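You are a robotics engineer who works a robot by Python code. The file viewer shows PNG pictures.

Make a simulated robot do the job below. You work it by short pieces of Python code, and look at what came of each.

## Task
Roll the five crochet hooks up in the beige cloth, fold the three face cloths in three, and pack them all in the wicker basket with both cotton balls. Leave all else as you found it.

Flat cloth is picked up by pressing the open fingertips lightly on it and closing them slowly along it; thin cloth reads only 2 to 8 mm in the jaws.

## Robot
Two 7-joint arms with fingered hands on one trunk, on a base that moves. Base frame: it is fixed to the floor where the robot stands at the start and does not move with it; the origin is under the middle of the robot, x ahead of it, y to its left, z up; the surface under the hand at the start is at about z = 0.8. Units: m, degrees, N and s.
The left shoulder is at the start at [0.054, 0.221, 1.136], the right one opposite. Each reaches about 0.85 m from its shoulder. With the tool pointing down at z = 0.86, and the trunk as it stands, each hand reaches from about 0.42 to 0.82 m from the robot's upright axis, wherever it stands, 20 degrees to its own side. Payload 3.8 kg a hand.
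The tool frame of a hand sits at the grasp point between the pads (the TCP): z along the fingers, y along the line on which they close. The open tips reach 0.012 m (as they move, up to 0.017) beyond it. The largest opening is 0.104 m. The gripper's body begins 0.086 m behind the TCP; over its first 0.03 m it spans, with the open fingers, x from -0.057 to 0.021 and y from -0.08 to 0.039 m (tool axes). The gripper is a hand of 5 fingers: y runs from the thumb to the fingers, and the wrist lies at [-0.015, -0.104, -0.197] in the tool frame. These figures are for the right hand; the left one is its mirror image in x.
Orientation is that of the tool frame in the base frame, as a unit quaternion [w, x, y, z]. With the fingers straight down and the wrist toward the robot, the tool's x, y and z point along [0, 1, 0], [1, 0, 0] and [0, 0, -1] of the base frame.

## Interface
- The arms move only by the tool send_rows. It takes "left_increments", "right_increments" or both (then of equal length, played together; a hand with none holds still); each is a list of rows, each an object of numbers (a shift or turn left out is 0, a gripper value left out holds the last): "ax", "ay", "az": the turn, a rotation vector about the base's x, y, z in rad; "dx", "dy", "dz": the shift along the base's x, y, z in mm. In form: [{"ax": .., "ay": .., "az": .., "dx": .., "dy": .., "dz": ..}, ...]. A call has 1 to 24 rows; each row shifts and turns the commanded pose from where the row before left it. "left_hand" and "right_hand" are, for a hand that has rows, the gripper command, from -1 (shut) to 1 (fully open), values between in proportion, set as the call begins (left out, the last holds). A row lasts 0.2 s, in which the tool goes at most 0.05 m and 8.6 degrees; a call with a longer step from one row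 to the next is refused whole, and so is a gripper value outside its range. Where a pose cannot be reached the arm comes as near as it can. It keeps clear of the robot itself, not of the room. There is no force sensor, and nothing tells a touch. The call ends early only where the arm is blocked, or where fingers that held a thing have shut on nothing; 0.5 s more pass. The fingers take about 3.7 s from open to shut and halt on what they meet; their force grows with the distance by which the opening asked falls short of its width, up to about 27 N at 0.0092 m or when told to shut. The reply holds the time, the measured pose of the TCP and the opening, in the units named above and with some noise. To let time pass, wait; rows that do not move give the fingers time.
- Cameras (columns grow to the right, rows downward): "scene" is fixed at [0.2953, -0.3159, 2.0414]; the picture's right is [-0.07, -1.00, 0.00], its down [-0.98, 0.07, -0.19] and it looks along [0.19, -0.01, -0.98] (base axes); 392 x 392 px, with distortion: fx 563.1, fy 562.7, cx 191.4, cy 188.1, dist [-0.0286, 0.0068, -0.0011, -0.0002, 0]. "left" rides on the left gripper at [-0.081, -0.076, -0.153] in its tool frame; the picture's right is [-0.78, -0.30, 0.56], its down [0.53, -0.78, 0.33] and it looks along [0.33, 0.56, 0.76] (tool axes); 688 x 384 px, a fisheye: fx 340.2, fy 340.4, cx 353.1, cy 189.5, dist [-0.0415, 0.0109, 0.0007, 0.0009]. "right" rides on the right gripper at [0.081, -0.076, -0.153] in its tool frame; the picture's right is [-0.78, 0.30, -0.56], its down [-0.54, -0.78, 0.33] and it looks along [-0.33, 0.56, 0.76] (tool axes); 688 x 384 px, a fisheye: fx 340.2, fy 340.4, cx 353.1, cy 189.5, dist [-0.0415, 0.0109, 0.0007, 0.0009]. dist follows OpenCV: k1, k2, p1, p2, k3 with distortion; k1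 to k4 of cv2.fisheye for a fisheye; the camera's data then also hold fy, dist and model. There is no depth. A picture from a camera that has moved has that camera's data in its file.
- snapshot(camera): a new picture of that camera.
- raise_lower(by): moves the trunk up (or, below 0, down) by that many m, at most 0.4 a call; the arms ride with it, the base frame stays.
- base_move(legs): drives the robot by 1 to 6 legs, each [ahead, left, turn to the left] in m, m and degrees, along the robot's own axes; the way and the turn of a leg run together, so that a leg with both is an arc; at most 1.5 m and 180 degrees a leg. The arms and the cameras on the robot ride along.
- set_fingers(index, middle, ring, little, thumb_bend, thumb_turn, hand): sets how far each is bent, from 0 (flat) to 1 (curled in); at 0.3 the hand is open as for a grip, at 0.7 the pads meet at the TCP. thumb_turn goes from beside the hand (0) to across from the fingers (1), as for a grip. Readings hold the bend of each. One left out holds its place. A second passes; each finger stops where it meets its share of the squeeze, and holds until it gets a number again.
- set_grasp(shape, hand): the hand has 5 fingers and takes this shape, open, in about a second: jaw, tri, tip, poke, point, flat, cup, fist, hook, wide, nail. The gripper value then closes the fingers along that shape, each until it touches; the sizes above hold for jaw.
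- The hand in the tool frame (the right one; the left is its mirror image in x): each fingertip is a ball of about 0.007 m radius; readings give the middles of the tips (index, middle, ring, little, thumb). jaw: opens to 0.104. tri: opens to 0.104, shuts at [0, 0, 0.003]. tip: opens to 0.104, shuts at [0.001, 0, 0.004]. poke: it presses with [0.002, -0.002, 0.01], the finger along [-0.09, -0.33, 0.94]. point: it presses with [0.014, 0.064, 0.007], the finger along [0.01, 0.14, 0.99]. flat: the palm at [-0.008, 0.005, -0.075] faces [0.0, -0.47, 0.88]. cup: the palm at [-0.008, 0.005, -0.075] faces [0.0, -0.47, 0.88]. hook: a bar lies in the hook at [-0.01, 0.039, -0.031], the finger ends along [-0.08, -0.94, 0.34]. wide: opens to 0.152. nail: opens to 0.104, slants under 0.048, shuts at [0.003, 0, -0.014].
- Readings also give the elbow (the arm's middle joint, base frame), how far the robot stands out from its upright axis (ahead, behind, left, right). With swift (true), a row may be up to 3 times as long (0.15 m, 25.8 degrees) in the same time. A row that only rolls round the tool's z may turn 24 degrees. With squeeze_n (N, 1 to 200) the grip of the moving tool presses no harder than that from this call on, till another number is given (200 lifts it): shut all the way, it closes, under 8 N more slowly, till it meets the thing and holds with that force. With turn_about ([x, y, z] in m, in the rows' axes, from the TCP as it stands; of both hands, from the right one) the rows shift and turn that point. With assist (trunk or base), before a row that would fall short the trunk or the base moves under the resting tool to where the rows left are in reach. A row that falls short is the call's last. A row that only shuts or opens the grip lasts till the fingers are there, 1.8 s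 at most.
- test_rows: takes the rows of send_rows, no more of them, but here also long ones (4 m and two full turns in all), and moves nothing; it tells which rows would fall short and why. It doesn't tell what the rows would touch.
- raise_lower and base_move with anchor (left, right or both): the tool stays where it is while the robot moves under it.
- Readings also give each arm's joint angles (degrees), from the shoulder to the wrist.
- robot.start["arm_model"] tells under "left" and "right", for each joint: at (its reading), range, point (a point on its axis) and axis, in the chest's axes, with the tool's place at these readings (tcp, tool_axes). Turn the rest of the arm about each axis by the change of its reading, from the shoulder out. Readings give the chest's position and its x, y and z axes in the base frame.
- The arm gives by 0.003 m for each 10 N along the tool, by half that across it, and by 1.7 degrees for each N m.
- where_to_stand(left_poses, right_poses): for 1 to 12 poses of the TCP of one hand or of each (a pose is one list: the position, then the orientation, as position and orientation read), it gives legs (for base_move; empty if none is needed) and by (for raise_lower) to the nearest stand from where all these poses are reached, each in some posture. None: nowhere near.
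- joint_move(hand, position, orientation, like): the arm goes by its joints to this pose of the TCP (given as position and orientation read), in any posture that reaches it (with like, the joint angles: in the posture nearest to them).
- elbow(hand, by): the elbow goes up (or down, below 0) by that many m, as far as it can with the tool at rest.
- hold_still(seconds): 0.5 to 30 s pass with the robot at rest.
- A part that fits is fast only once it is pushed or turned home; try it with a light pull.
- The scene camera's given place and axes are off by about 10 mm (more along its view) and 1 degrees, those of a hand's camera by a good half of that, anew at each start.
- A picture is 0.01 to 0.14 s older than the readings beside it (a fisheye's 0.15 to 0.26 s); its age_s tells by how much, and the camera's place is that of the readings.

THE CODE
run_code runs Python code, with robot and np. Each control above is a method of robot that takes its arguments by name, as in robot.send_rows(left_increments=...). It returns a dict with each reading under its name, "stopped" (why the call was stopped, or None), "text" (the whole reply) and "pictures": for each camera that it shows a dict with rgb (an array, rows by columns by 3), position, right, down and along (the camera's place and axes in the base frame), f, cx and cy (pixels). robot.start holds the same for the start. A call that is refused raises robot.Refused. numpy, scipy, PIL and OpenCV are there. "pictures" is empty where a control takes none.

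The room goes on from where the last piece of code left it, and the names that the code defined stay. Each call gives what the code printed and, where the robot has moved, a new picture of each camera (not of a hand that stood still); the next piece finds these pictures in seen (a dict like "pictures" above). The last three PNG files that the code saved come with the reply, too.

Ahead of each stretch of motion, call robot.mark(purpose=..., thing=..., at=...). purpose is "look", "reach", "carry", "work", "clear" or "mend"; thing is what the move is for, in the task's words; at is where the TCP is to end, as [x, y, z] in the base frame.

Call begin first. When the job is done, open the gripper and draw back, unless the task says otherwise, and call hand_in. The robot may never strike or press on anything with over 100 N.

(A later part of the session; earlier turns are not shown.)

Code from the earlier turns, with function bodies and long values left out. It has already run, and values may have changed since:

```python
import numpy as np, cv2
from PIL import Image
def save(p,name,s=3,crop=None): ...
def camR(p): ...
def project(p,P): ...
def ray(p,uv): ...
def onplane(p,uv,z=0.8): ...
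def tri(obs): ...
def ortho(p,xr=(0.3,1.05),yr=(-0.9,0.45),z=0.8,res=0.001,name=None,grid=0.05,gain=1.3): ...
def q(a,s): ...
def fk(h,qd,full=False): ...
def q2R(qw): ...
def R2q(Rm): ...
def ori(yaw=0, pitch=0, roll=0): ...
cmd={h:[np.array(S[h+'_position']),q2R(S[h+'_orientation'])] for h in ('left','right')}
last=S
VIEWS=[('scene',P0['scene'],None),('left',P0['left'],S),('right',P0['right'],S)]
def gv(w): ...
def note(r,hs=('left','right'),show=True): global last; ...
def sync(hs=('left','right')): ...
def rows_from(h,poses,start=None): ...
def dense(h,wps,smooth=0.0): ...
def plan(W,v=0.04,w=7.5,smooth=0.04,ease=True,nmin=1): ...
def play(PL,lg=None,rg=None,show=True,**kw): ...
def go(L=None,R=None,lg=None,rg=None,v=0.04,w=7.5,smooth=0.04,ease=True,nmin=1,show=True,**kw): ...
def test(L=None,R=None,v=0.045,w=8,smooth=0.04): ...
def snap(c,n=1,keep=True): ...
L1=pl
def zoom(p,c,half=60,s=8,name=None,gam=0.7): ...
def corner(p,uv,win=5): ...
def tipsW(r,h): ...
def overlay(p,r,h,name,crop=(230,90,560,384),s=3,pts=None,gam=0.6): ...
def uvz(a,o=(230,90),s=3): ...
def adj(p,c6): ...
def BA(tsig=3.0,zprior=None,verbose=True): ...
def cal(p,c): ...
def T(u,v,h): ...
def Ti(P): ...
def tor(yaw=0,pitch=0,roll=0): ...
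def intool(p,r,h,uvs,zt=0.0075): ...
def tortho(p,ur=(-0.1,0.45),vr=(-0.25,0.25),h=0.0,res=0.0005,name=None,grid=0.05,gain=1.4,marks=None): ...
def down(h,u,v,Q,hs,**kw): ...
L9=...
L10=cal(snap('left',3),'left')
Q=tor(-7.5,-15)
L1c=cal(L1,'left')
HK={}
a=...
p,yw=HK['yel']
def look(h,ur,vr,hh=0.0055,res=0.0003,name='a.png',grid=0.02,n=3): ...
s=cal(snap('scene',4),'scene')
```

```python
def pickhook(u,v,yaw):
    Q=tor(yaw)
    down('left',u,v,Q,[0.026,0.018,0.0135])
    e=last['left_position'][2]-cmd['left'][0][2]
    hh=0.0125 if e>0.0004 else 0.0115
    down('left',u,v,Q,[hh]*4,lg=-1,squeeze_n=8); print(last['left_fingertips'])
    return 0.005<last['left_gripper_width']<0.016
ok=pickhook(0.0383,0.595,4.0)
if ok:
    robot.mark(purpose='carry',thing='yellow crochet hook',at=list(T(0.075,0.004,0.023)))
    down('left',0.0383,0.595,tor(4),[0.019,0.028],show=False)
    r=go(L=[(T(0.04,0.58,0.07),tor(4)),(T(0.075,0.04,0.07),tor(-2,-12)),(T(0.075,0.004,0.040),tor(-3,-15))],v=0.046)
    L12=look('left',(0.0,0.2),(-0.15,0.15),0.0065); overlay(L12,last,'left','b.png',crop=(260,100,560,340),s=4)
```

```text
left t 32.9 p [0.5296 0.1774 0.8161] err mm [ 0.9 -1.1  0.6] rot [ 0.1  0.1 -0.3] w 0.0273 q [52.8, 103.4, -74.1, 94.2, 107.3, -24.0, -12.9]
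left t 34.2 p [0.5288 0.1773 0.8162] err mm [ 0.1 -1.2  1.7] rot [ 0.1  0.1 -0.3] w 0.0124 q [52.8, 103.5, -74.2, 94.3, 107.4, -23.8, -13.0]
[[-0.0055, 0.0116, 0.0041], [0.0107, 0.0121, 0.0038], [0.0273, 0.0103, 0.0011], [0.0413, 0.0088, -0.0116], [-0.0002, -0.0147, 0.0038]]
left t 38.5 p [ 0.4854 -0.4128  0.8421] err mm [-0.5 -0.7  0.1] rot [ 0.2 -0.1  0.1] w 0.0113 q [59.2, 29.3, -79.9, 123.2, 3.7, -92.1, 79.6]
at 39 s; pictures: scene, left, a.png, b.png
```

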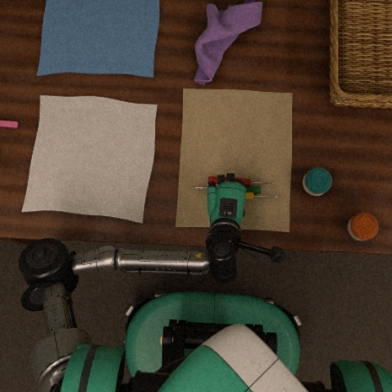

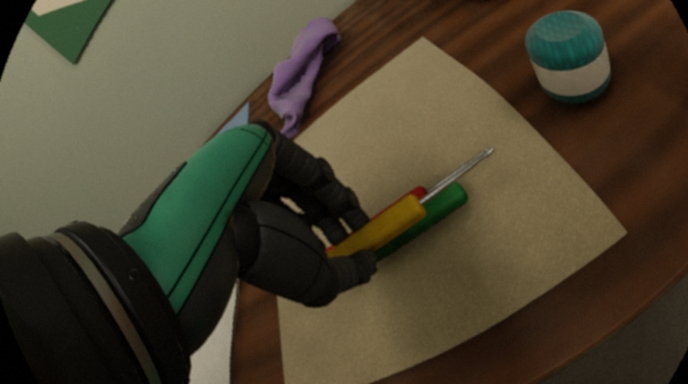

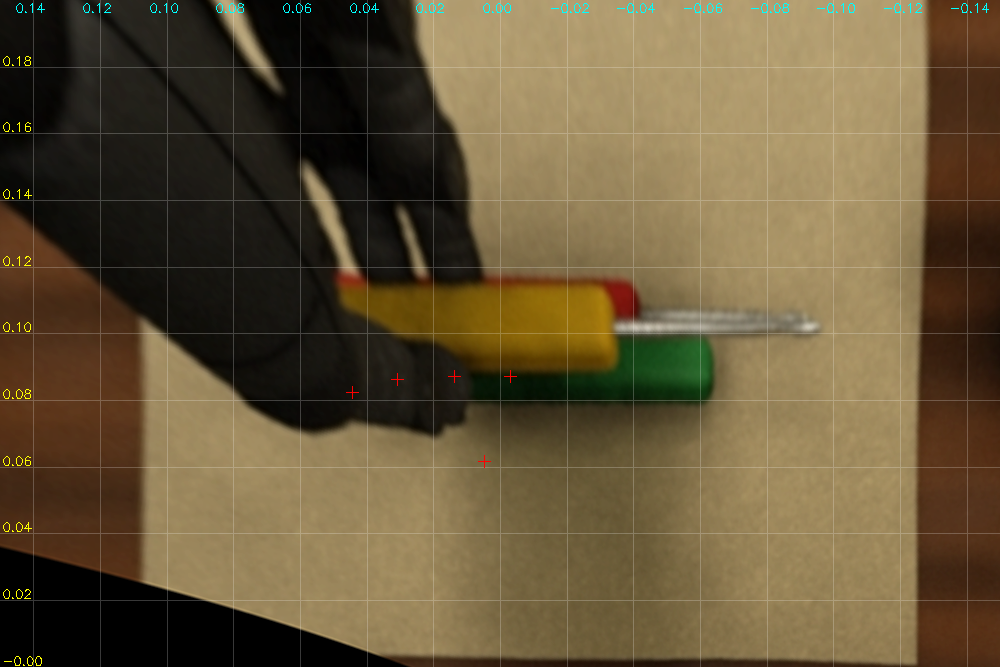

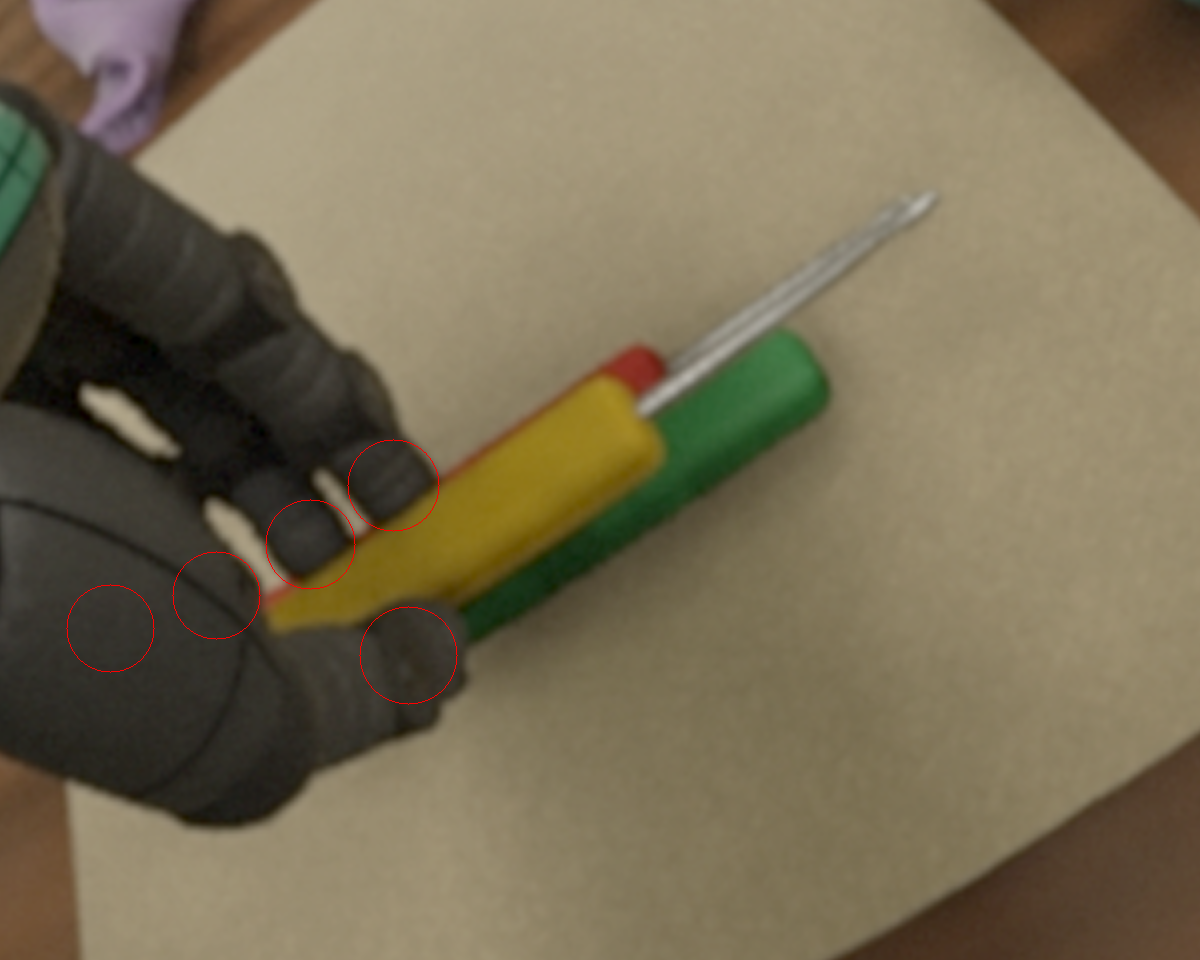

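```python
Q=tor(-2.7,-15)
r=play({'left':[(T(0.0755,0.006,h),Q) for h in (0.033,0.026,0.0225)]})
robot.mark(purpose='clear',thing='yellow crochet hook',at=list(T(0.075,0.006,0.06)))
r=play({'left':[(T(0.0755,0.006,h),Q) for h in (0.0225,0.0225,0.0225,0.028,0.042)]},lg=gv(0.026),show=False)
robot.mark(purpose='reach',thing='blue crochet hook',at=list(T(0.156,0.596,0.014)))
r=go(L=[(T(0.08,0.04,0.07),tor(-2,-10)),(T(0.15,0.55,0.07),tor(2.3)),(T(0.156,0.596,0.036),tor(2.3))],v=0.046)
L13=look('left',(0.09,0.27),(0.45,0.72))
s=cal(snap('scene',4),'scene'); tortho(s,name='b.png',ur=(-0.05,0.2),vr=(-0.15,0.15),h=0.006,res=0.0004,grid=0.02)
```

```text
left t 39.4 p [ 0.4872 -0.4109  0.8247] err mm [ 0.6 -0.7  0.2] rot [ 0.  -0.1 -0.2] w 0.0113 q [57.7, 30.0, -80.9, 121.8, 1.8, -89.6, 80.4]
left t 45.3 p [0.6455 0.1632 0.838 ] err mm [ 0.1 -0.5 -0. ] rot [-0.2  0.2 -0.1] w 0.0273 q [53.3, 80.4, -53.9, 71.2, 94.1, -43.1, -12.6]
at 45 s; pictures: scene, left, a.png, b.png
```

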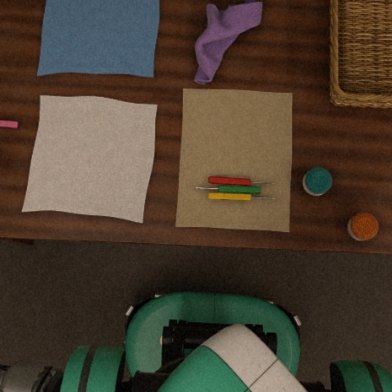

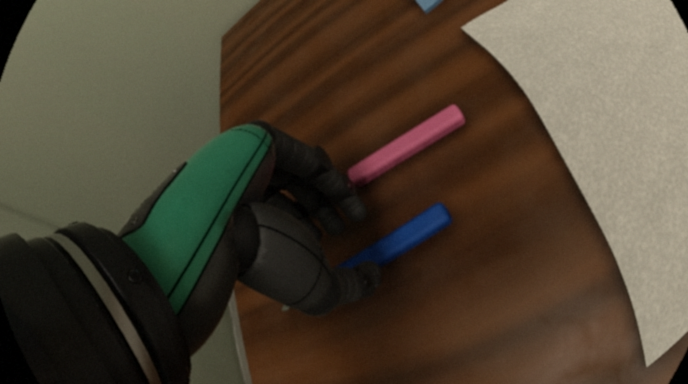

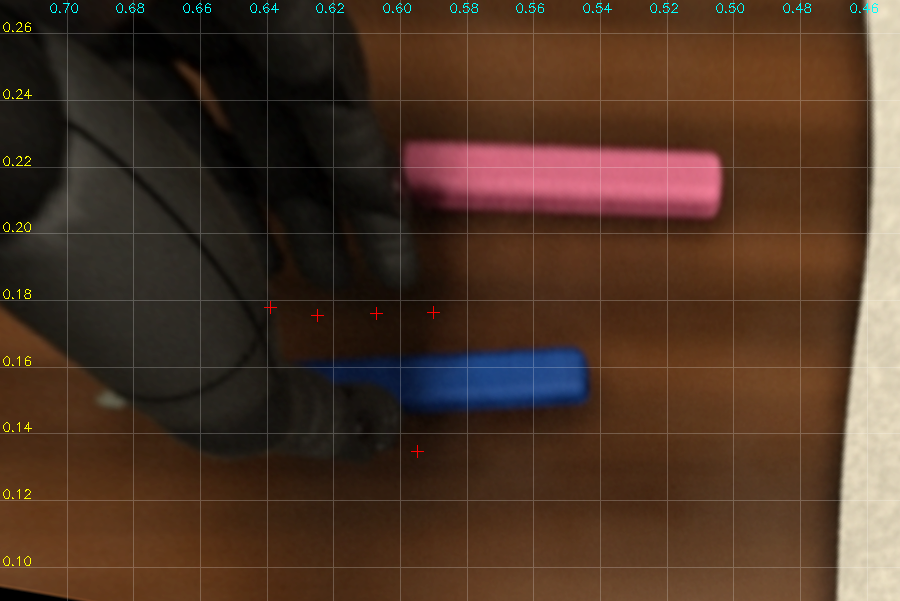

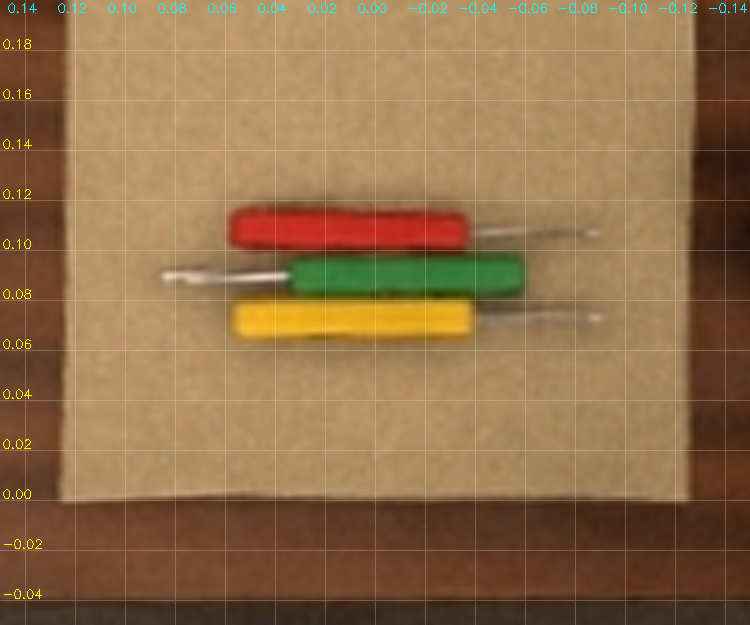

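```python
ok=pickhook(0.155,0.597,3.0)
if ok:
    robot.mark(purpose='carry',thing='blue crochet hook',at=list(T(0.101,-0.002,0.027)))
    down('left',0.155,0.597,tor(3),[0.019,0.028],show=False)
    r=go(L=[(T(0.153,0.58,0.07),tor(3)),(T(0.103,0.04,0.07),tor(-2,0)),(T(0.101,-0.002,0.045),tor(-3,0))],v=0.046)
    L14=look('left',(0.0,0.2),(-0.15,0.15),0.0065); overlay(L14,last,'left','b.png',crop=(260,100,560,340),s=4)
```

```text
left t 46.3 p [0.6446 0.1645 0.8156] err mm [ 0.  -0.3  0.1] rot [ 0.   0.2 -0.2] w 0.0273 q [56.8, 79.9, -61.3, 70.0, 95.9, -39.3, -13.0]
left t 47.5 p [0.6451 0.1644 0.8159] err mm [ 0.5 -0.4  2.4] rot [ 0.   0.  -0.2] w 0.0105 q [56.8, 79.7, -61.2, 69.8, 96.0, -39.3, -13.1]
[[-0.0064, 0.0115, 0.0034], [0.0114, 0.0115, 0.004], [0.0281, 0.0097, -0.0002], [0.0434, 0.0071, -0.0116], [0.0002, -0.0161, 0.003]]
left t 51.8 p [ 0.5111 -0.4228  0.8474] err mm [ 0.3 -1.3  0.4] rot [-0.1 -0.1 -0. ] w 0.0092 q [66.7, 25.4, -74.4, 111.9, 27.3, -90.9, 73.3]
at 52 s; pictures: scene, left, a.png, b.png
```

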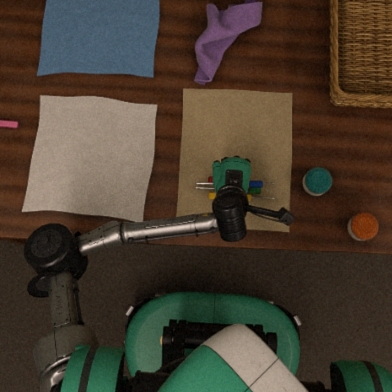

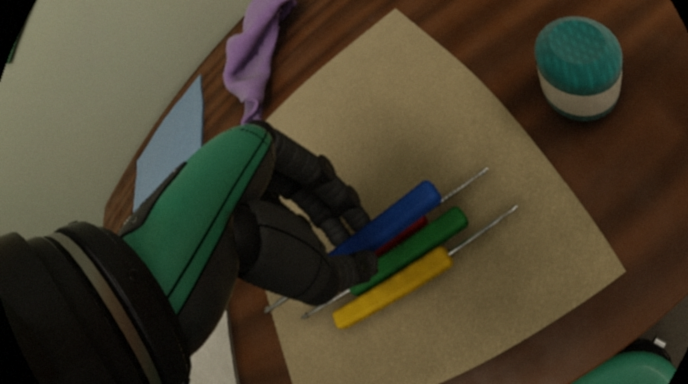

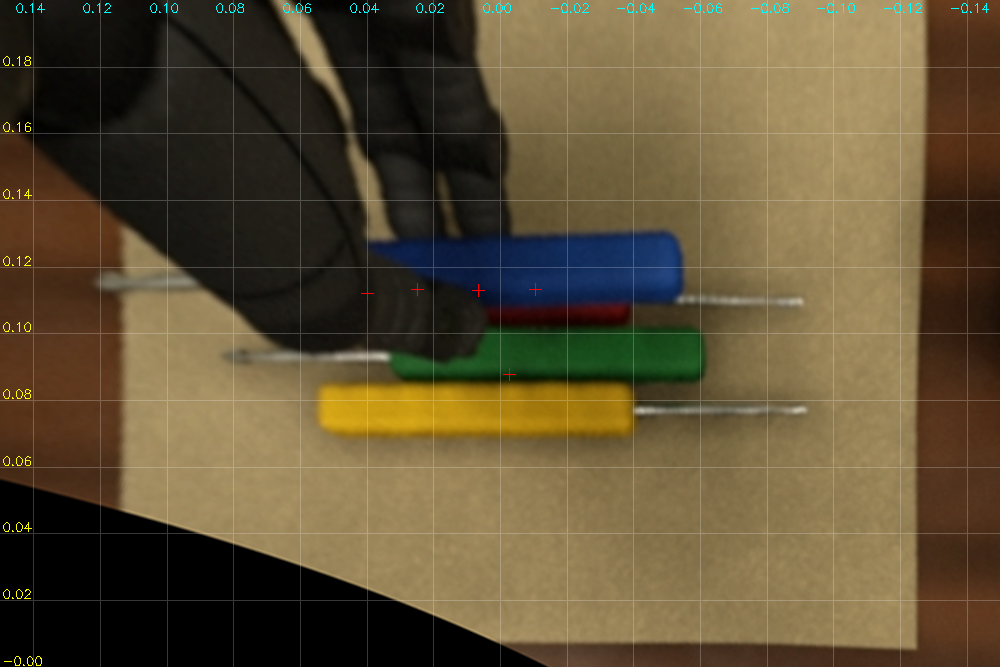

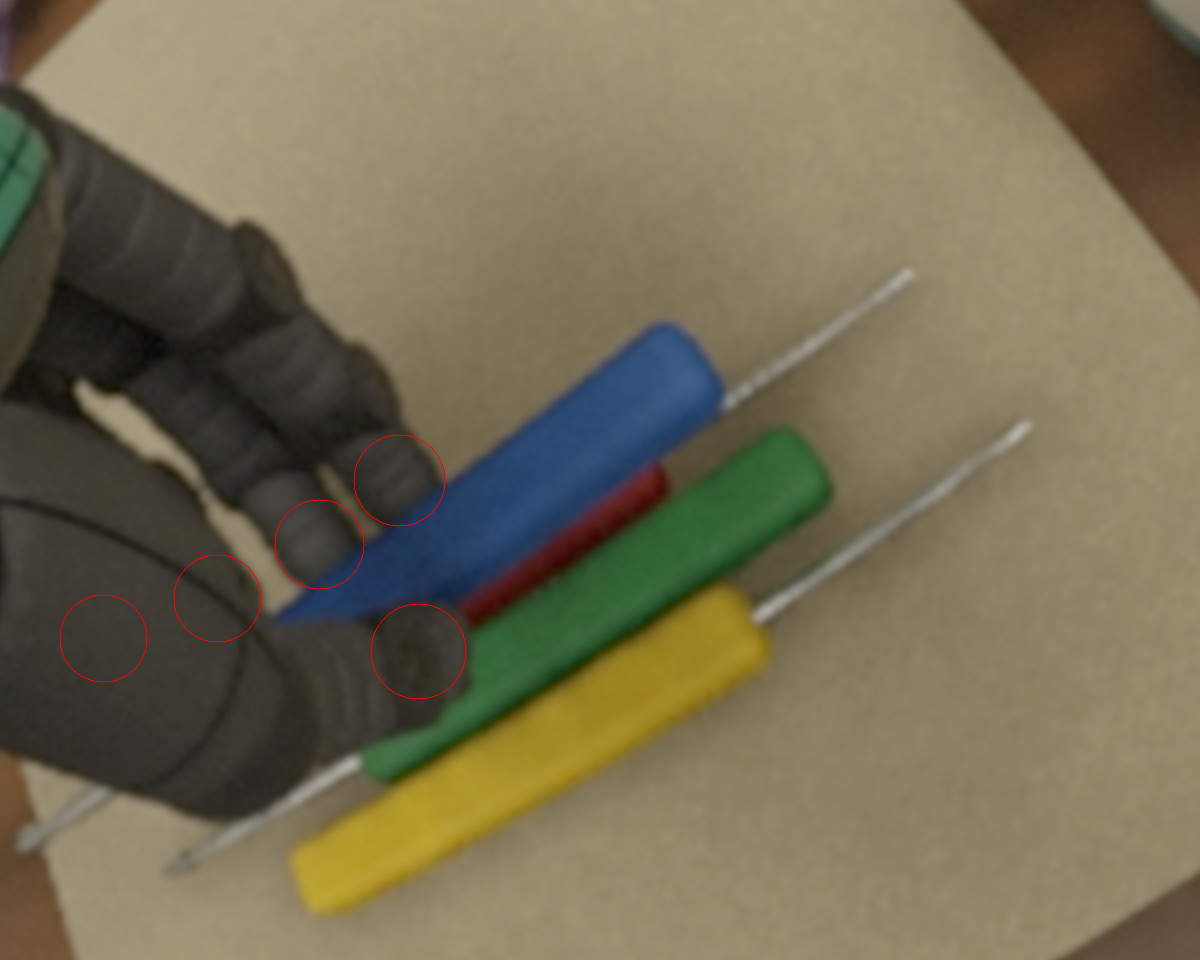

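```python
Q=tor(-4.3,0)
r=play({'left':[(T(0.104,0.0,h),Q) for h in (0.038,0.031,0.0275)]})
if last['left_position'][2]-cmd['left'][0][2]<0.0006: down('left',0.104,0.0,Q,[0.026])
hh=Ti(cmd['left'][0])[2]
robot.mark(purpose='clear',thing='blue crochet hook',at=list(T(0.104,0.0,0.06)))
r=play({'left':[(T(0.104,0.0,h),Q) for h in (hh+0.0005,hh+0.0005,hh+0.0005,0.034,0.048)]},lg=gv(0.026),show=False)
robot.mark(purpose='reach',thing='pink crochet hook',at=list(T(0.216,0.556,0.014)))
r=go(L=[(T(0.11,0.04,0.075),tor(-3,0)),(T(0.21,0.51,0.07),tor(-1.7)),(T(0.216,0.556,0.036),tor(-1.7))],v=0.046)
L15=look('left',(0.15,0.33),(0.42,0.70))
s=cal(snap('scene',4),'scene'); tortho(s,name='b.png',ur=(-0.05,0.2),vr=(-0.15,0.15),h=0.006,res=0.0004,grid=0.02)
```

```text
left t 52.8 p [ 0.5142 -0.4212  0.8295] err mm [ 0.1 -1.3  0. ] rot [-0.1 -0.1 -0. ] w 0.0092 q [65.3, 26.3, -75.4, 110.7, 26.0, -87.6, 72.2]
left t 53.3 p [ 0.5146 -0.421   0.828 ] err mm [ 0.5 -1.1 -0. ] rot [-0.1 -0.1 -0. ] w 0.0089 q [65.1, 26.3, -75.5, 110.6, 25.8, -87.4, 72.3]
left t 59.1 p [0.6992 0.1152 0.8383] err mm [-0.3 -0.8  0.3] rot [-0.3  0.2 -0.1] w 0.0243 q [62.5, 67.8, -55.1, 62.1, 87.1, -48.6, -14.4]
at 59 s; pictures: scene, left, a.png, b.png
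```

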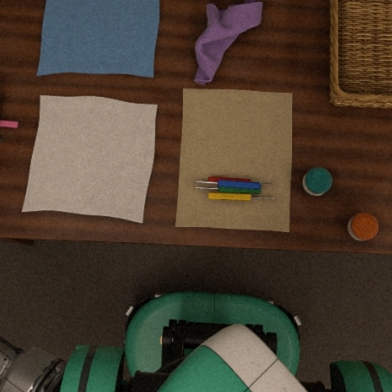

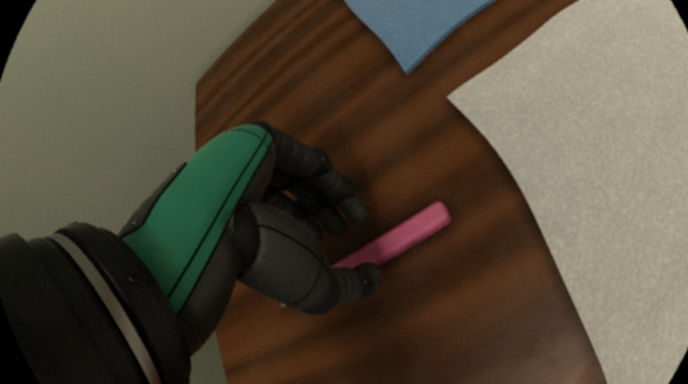

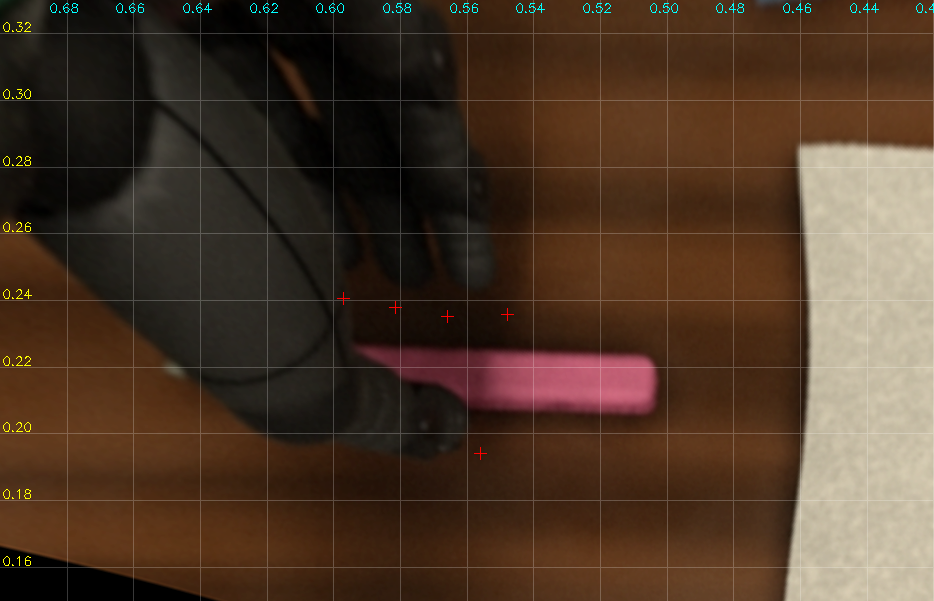

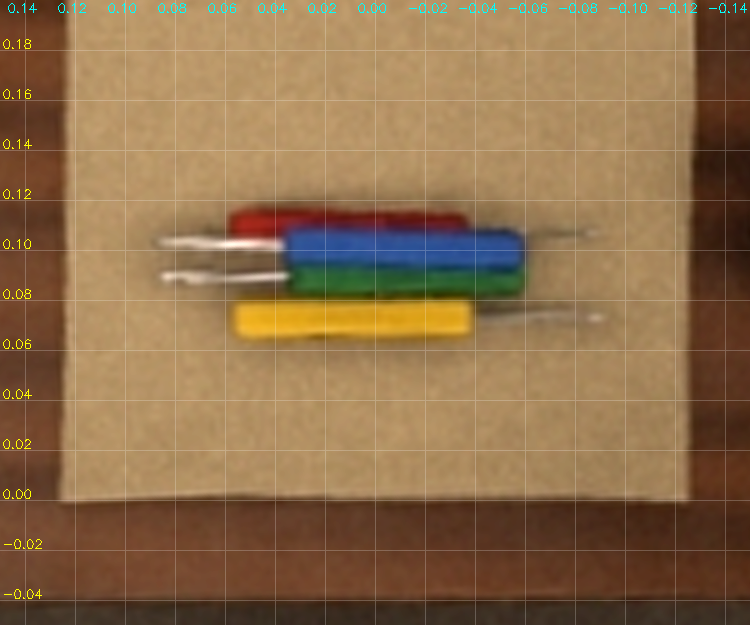

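```python
ok=pickhook(0.2162,0.556,-1.7)
if ok:
    robot.mark(purpose='carry',thing='pink crochet hook',at=list(T(0.085,-0.001,0.034)))
    down('left',0.2162,0.556,tor(-1.7),[0.019,0.028],show=False)
    r=go(L=[(T(0.212,0.54,0.07),tor(-1.7)),(T(0.09,0.04,0.075),tor(-4,-12)),(T(0.085,-0.001,0.050),tor(-4.5,-15))],v=0.046)
    L16=look('left',(0.0,0.2),(-0.15,0.15),0.018); overlay(L16,last,'left','b.png',crop=(260,100,560,340),s=4)
```

```text
left t 60.2 p [0.6996 0.1152 0.8157] err mm [-0.1 -0.8  0.2] rot [-0.1  0.2 -0. ] w 0.0243 q [60.6, 66.3, -55.2, 60.2, 87.5, -46.2, -15.7]
left t 61.5 p [0.6996 0.115  0.8153] err mm [-0.1 -1.   1.8] rot [-0.1  0.1 -0. ] w 0.0081 q [60.5, 66.2, -55.1, 60.1, 87.4, -46.1, -15.8]
[[-0.0053, 0.0131, 0.0034], [0.0117, 0.0115, 0.0041], [0.0284, 0.0088, 0.0012], [0.0421, 0.0084, -0.0119], [-0.0004, -0.0134, 0.0036]]
left t 65.7 p [ 0.4952 -0.4203  0.8518] err mm [ 0.1 -1.9 -0.2] rot [0.2 0.3 0. ] w 0.0078 q [59.1, 28.3, -77.0, 121.8, 5.6, -90.7, 76.2]
at 66 s; pictures: scene, left, a.png, b.png
```

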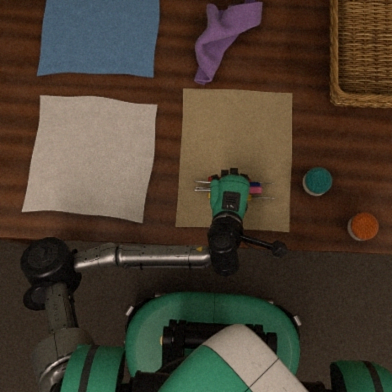

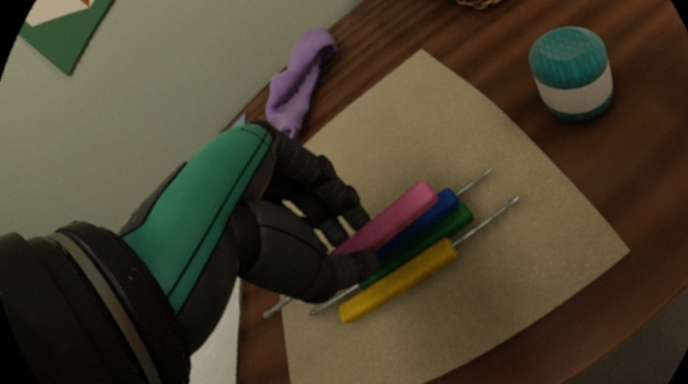

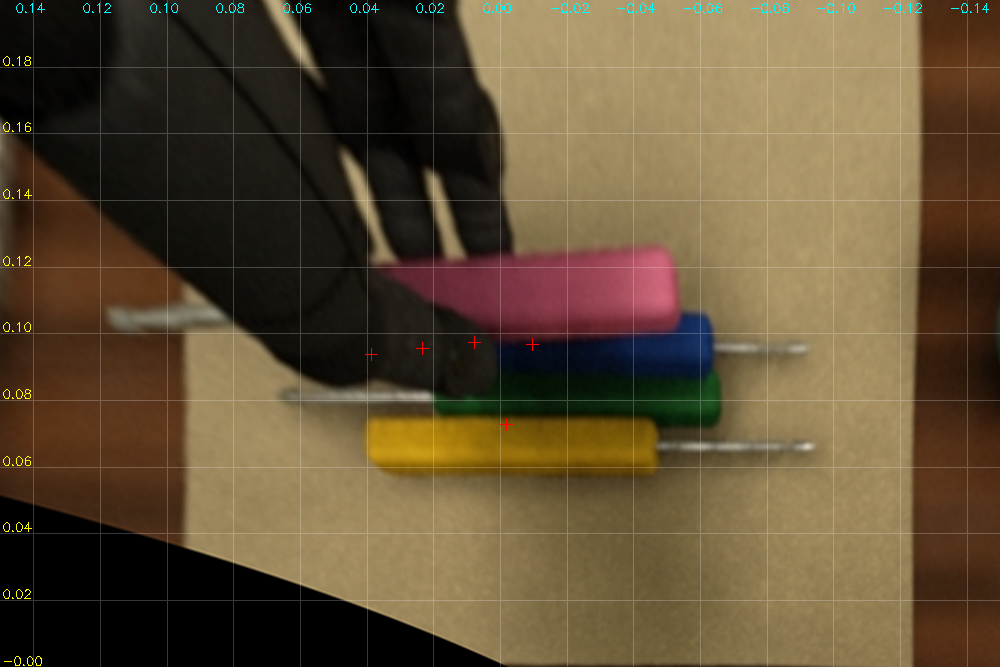

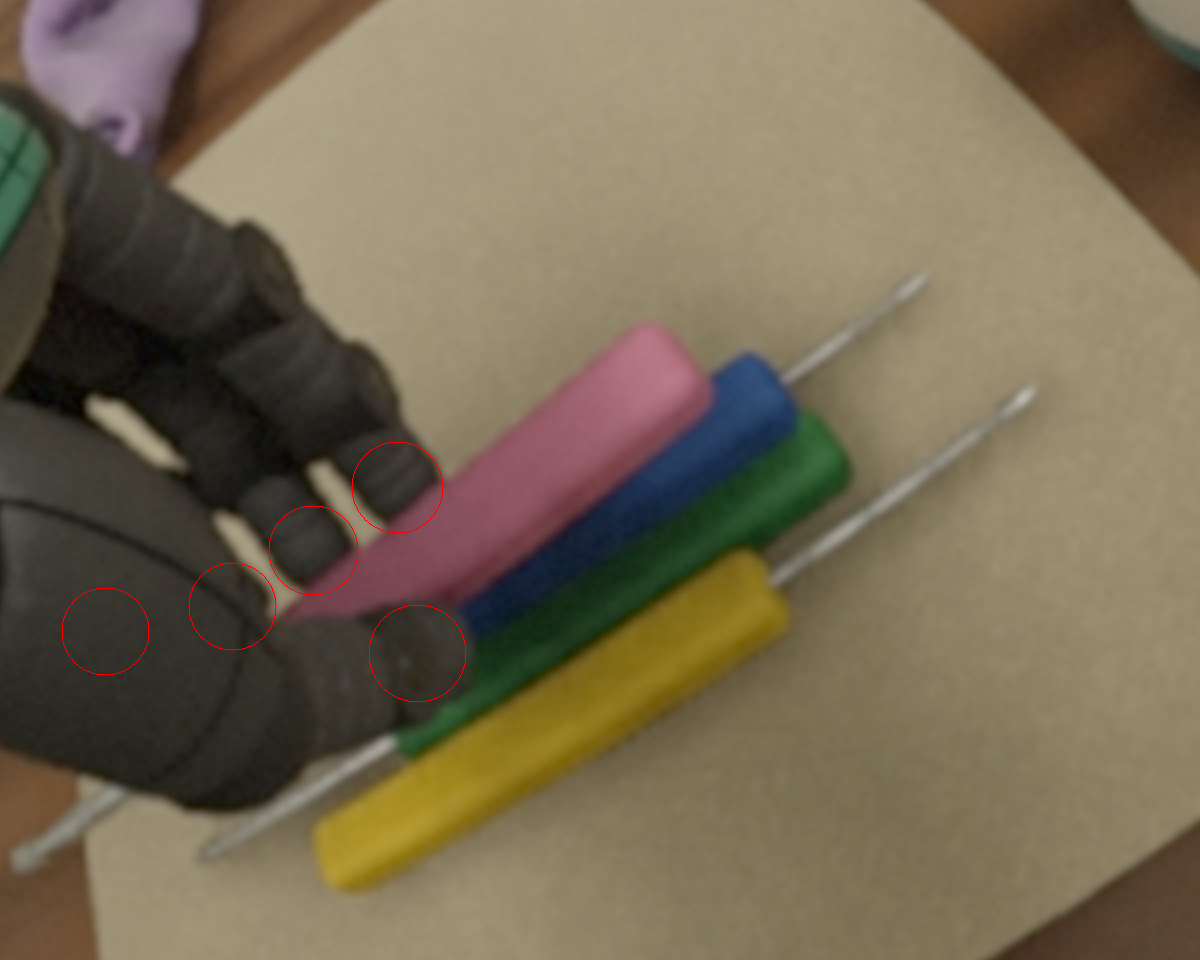

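```python
Q=tor(-7,-15)
r=play({'left':[(T(0.084,0.001,0.043),tor(-6,-15)),(T(0.084,0.001,0.036),Q),(T(0.084,0.001,0.0325),Q)]})
robot.mark(purpose='clear',thing='pink crochet hook',at=list(T(0.05,0.08,0.08)))
r=play({'left':[(T(0.084,0.001,h),Q) for h in (0.033,0.033,0.033,0.039,0.052)]},lg=gv(0.026),show=False)
r=go(L=[(T(0.075,0.02,0.075),tor(-10,-10)),(T(0.035,0.09,0.07),tor(-20,0))],v=0.04)
L17=look('left',(-0.05,0.2),(-0.15,0.15),0.006); save(L17,'c.png',2)
s=cal(snap('scene',4),'scene'); tortho(s,name='b.png',ur=(-0.05,0.2),vr=(-0.15,0.15),h=0.012,res=0.0004,grid=0.02)
```

```text
left t 66.6 p [ 0.4944 -0.4173  0.8342] err mm [ 0.  -1.  -0.3] rot [ 0.3 -0.1 -0.2] w 0.0078 q [57.7, 30.6, -78.4, 121.7, 4.0, -85.7, 75.5]
left t 70.0 p [ 0.458  -0.3224  0.8718] err mm [ 0.3 -0.9 -0.2] rot [-0.1 -0.2 -0. ] w 0.0265 q [59.6, 52.6, -65.9, 135.9, 37.2, -79.2, 56.7]
at 71 s; pictures: scene, left, a.png, c.png, b.png
```

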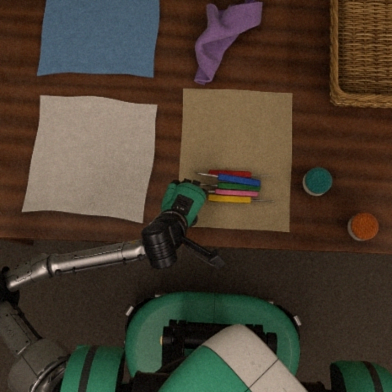

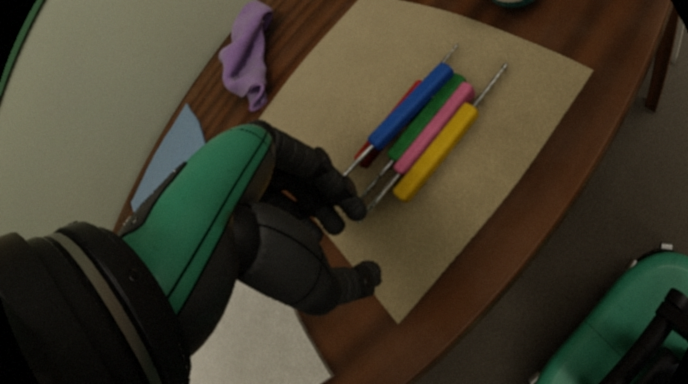

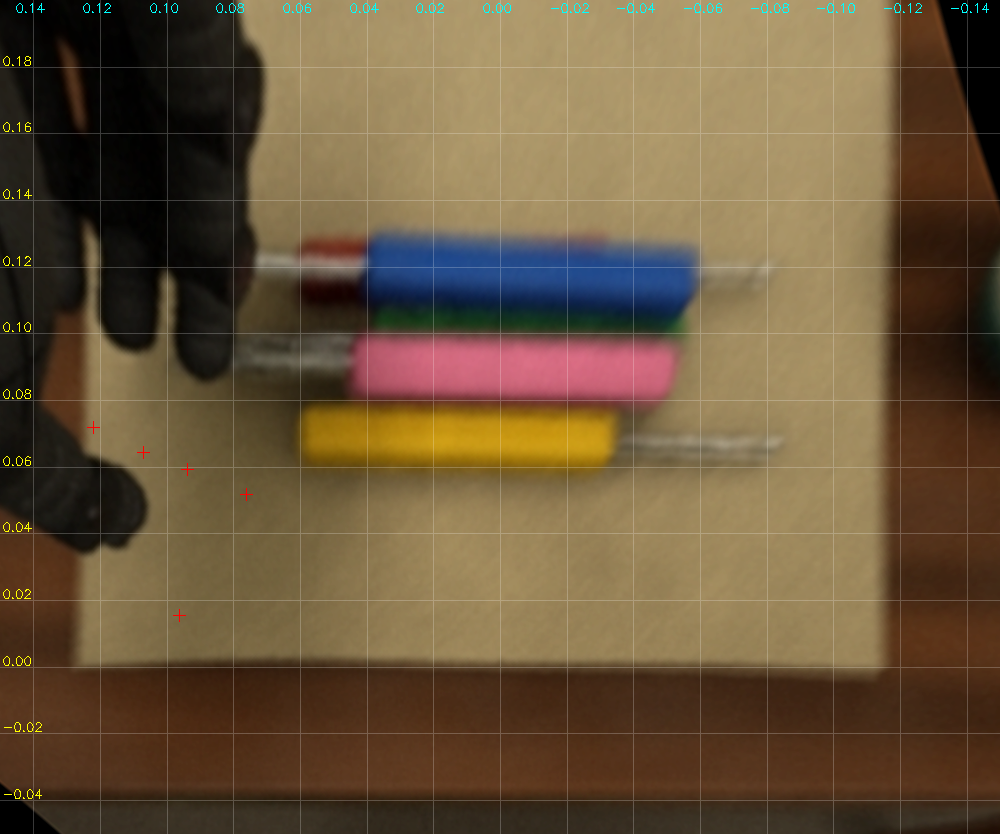

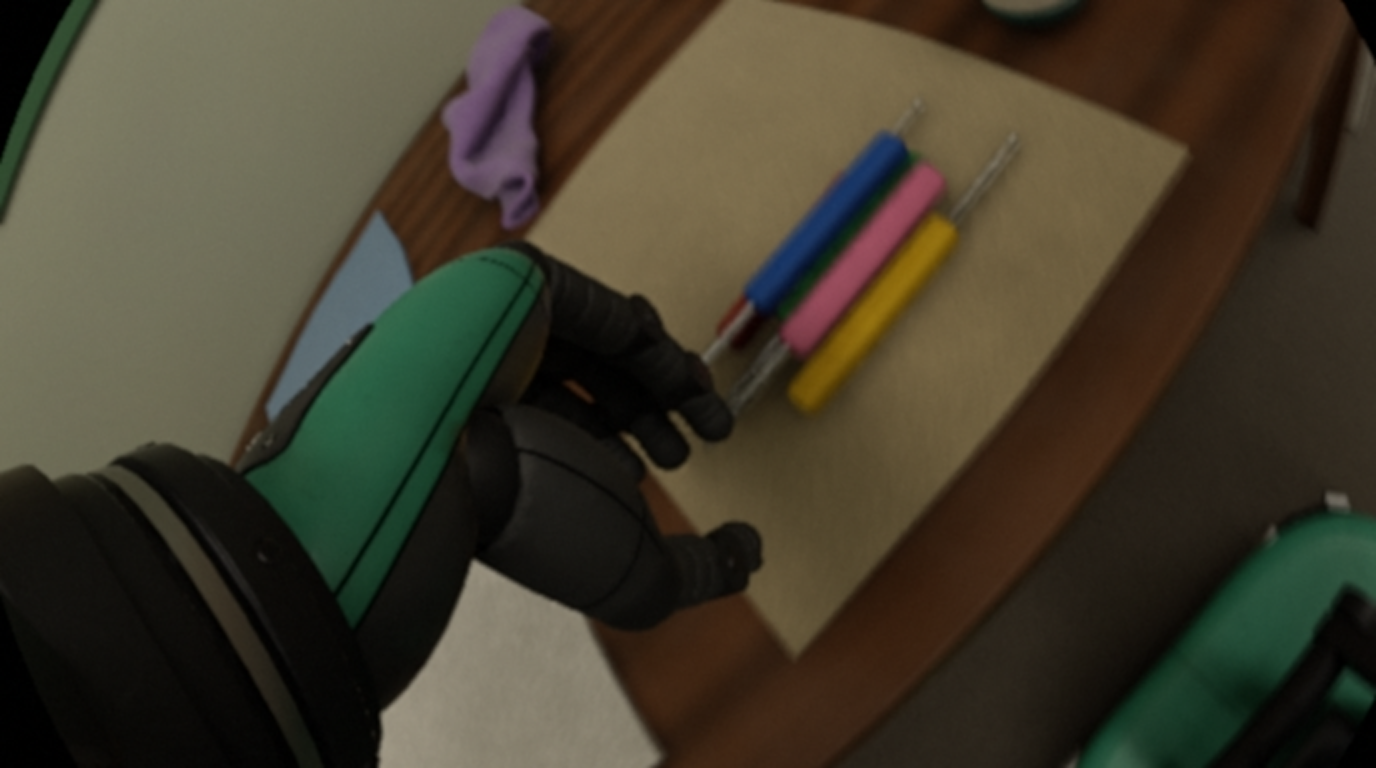

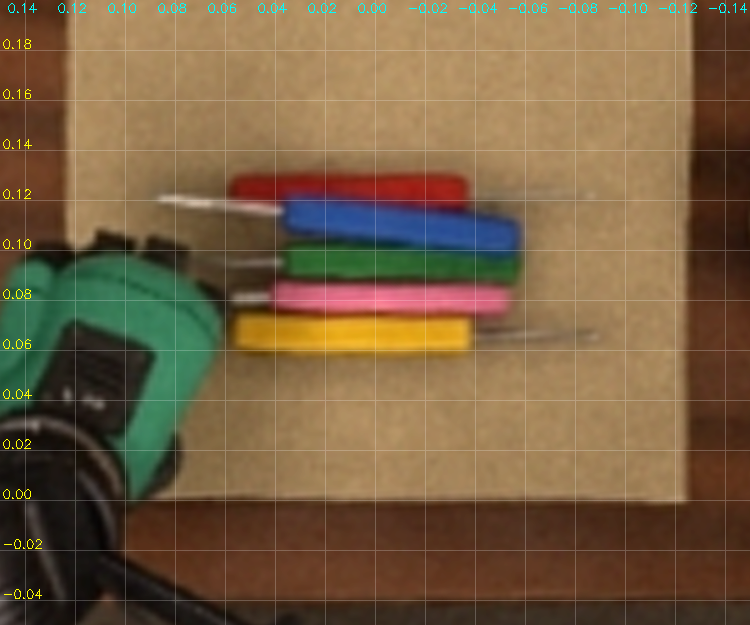

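```python
def snap(c,n=1,keep=True):
    ims=[]
    if c!='scene': robot.snapshot(camera=c)
    for i in range(n):
        r=robot.snapshot(camera=c); p=r['pictures'][c]; ims.append(p['rgb'].astype(float))
    p=dict(p); p['rgb']=np.clip(np.mean(ims,0)+.5,0,255).astype(np.uint8)
    if keep: VIEWS.append((c,p,{k:v for k,v in last.items() if k!='pictures'}))
    return p
robot.mark(purpose='reach',thing='the five crochet hooks',at=list(T(0.098,0.003,0.017)))
Q=tor(-1,-2)
r=go(L=[(T(0.09,0.015,0.07),tor(-4,-2)),(T(0.098,0.003,0.045),Q)],lg=gv(0.086),v=0.02,nmin=9)
r=down('left',0.098,0.003,Q,[0.034,0.024,0.018]); print(last['left_fingertips'])
L18=look('left',(0.0,0.2),(-0.15,0.15),0.007); overlay(L18,last,'left','b.png',crop=(260,100,560,380),s=4)
```

```text
left t 73.1 p [ 0.5085 -0.4175  0.8467] err mm [-0.  -1.3 -0.3] rot [-0.1  0.1 -0.2] w 0.0856 q [62.8, 25.5, -72.3, 113.7, 22.3, -92.8, 73.5]
left t 74.0 p [ 0.509  -0.417   0.8203] err mm [ 0.5 -0.8  0.3] rot [-0.  -0.1 -0.3] w 0.0859 q [60.6, 25.8, -74.0, 111.9, 19.4, -89.7, 74.1]
[[-0.006, 0.0502, 0.0034], [0.0109, 0.0503, 0.0042], [0.0267, 0.0506, 0.0001], [0.0418, 0.0462, -0.0139], [-0.0004, -0.051, 0.003]]
at 74 s; pictures: scene, left, a.png, b.png
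```

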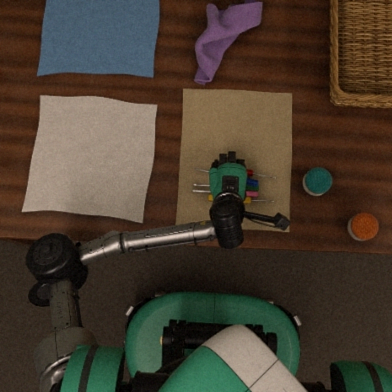

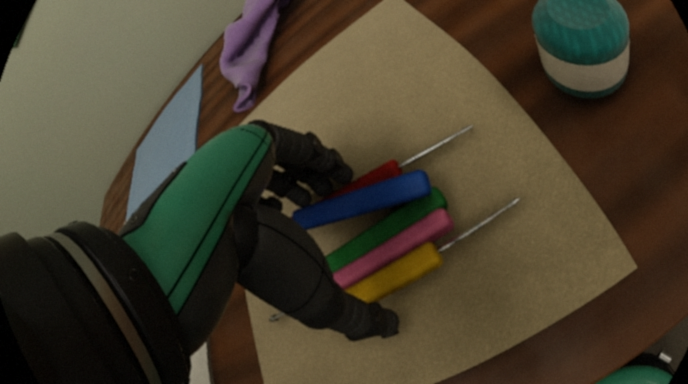

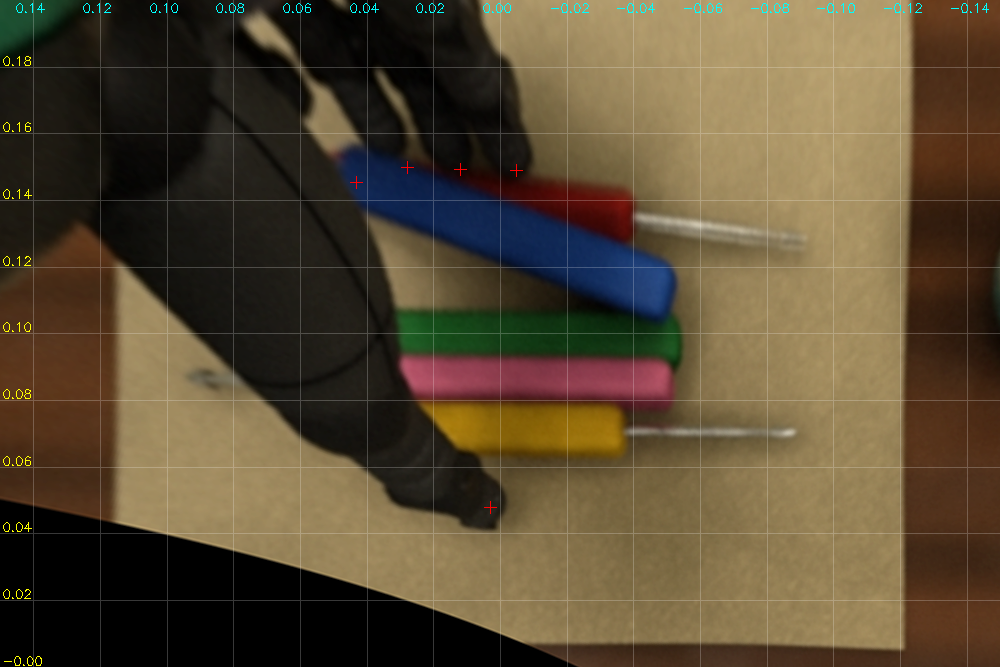

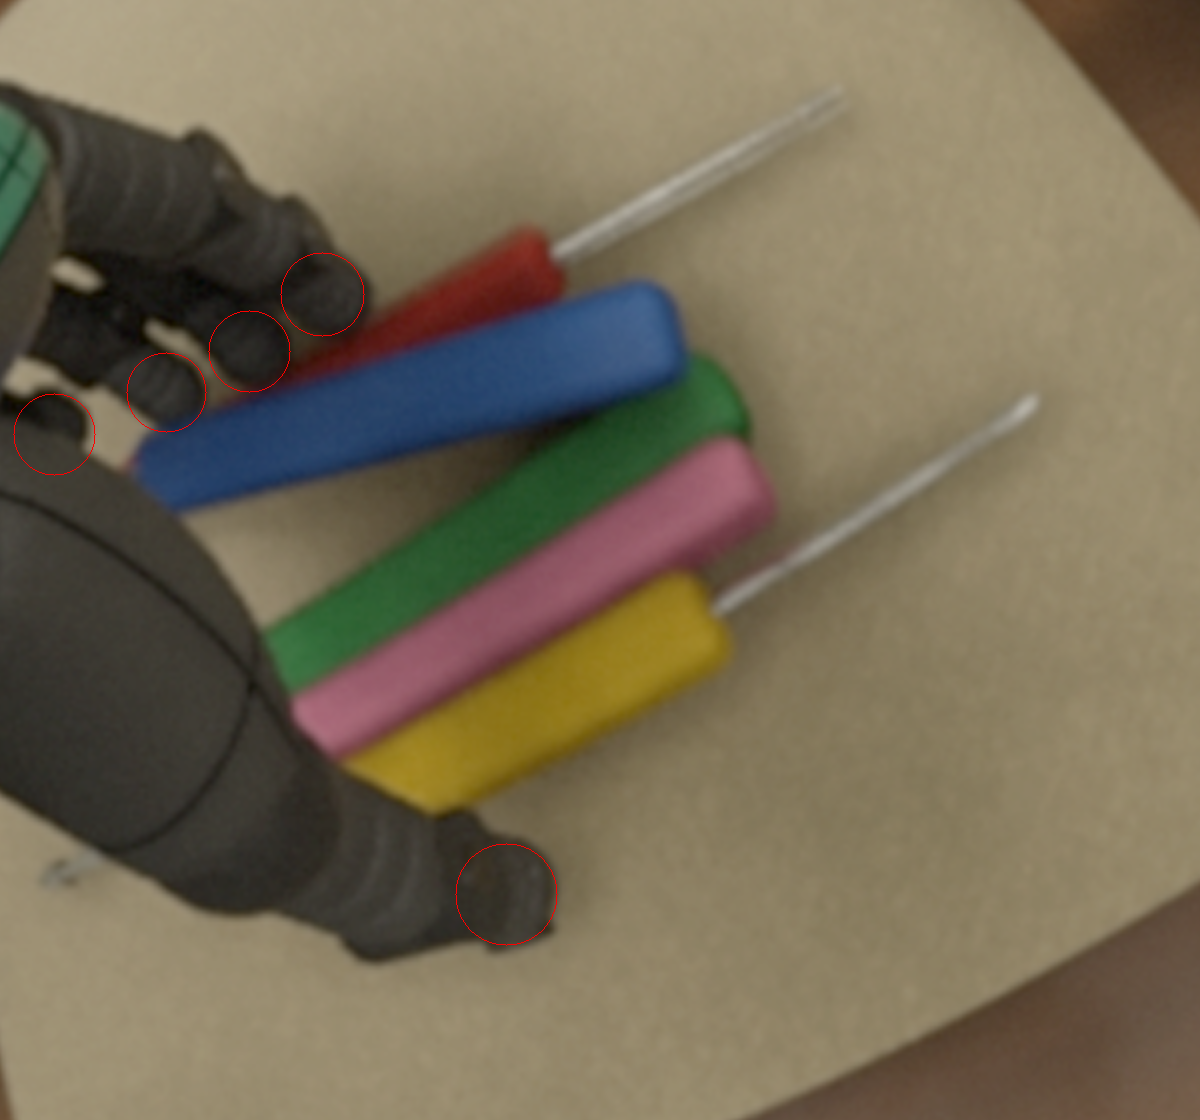

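```python
fr=[]
for i in range(4):
    r=robot.snapshot(camera='left'); p=cal(r['pictures']['left'],'left'); print(r.get('time_s'),p['age_s'],r.get('left_position'))
    fr.append(tortho(p,ur=(0.04,0.18),vr=(-0.11,0.11),h=0.007,res=0.0004,grid=0.02))
Image.fromarray(np.vstack([np.hstack(fr[:2]),np.hstack(fr[2:])])).save('a.png')
```

```text
None 0.246 None
None 0.246 None
None 0.246 None
None 0.246 None
at 74 s; pictures: a.png
```

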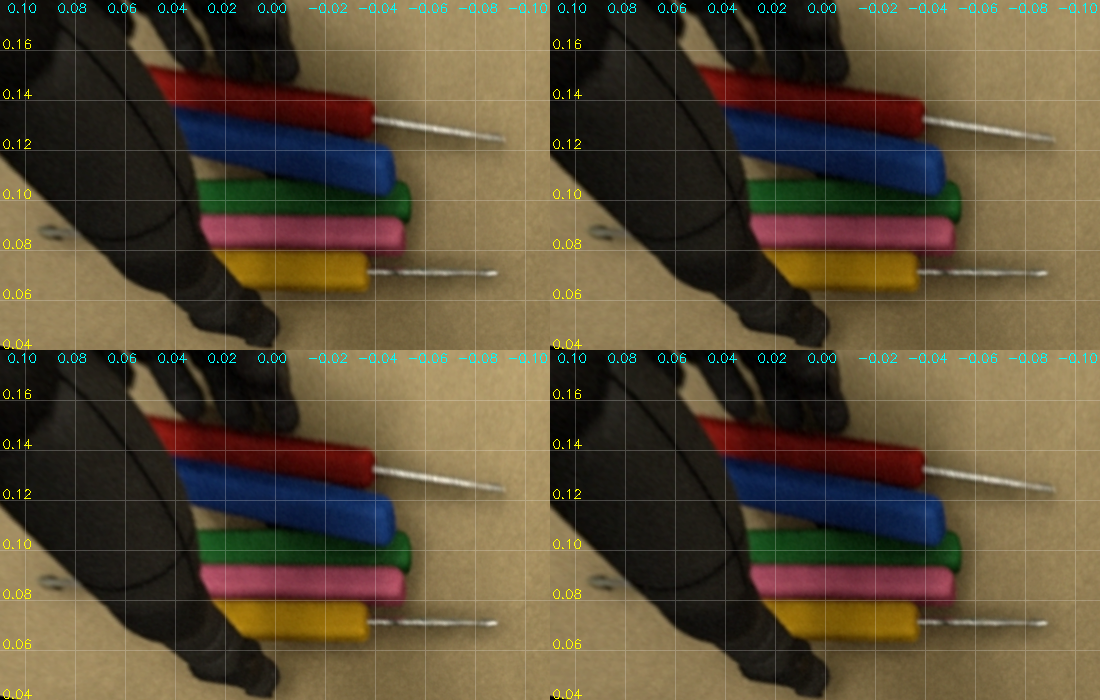

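```python
robot.mark(purpose='work',thing='the five crochet hooks',at=list(T(0.126,0.003,0.0165)))
r=play({'left':[(T(u,0.003,h),Q) for u,h in [(0.104,0.018),(0.110,0.017),(0.115,0.0165),(0.119,0.0165),(0.122,0.0165),(0.124,0.0165),(0.125,0.0165),(0.125,0.0165)]]},lg=gv(0.060),squeeze_n=4)
print(last['left_fingertips'])
L19=look('left',(0.0,0.2),(-0.15,0.15),0.007); overlay(L19,last,'left','b.png',crop=(260,100,560,380),s=4)
```

```text
left t 76.1 p [ 0.5359 -0.4209  0.8183] err mm [ 0.6 -1.1 -0.2] rot [-0.1 -0.  -0.2] w 0.0683 q [62.5, 24.7, -73.7, 106.6, 21.2, -86.3, 72.2]
[[-0.0062, 0.0424, 0.0035], [0.0105, 0.0437, 0.0036], [0.0266, 0.0404, -0.0005], [0.0424, 0.0386, -0.0119], [-0.0005, -0.0403, 0.0033]]
at 76 s; pictures: scene, left, a.png, b.png
```

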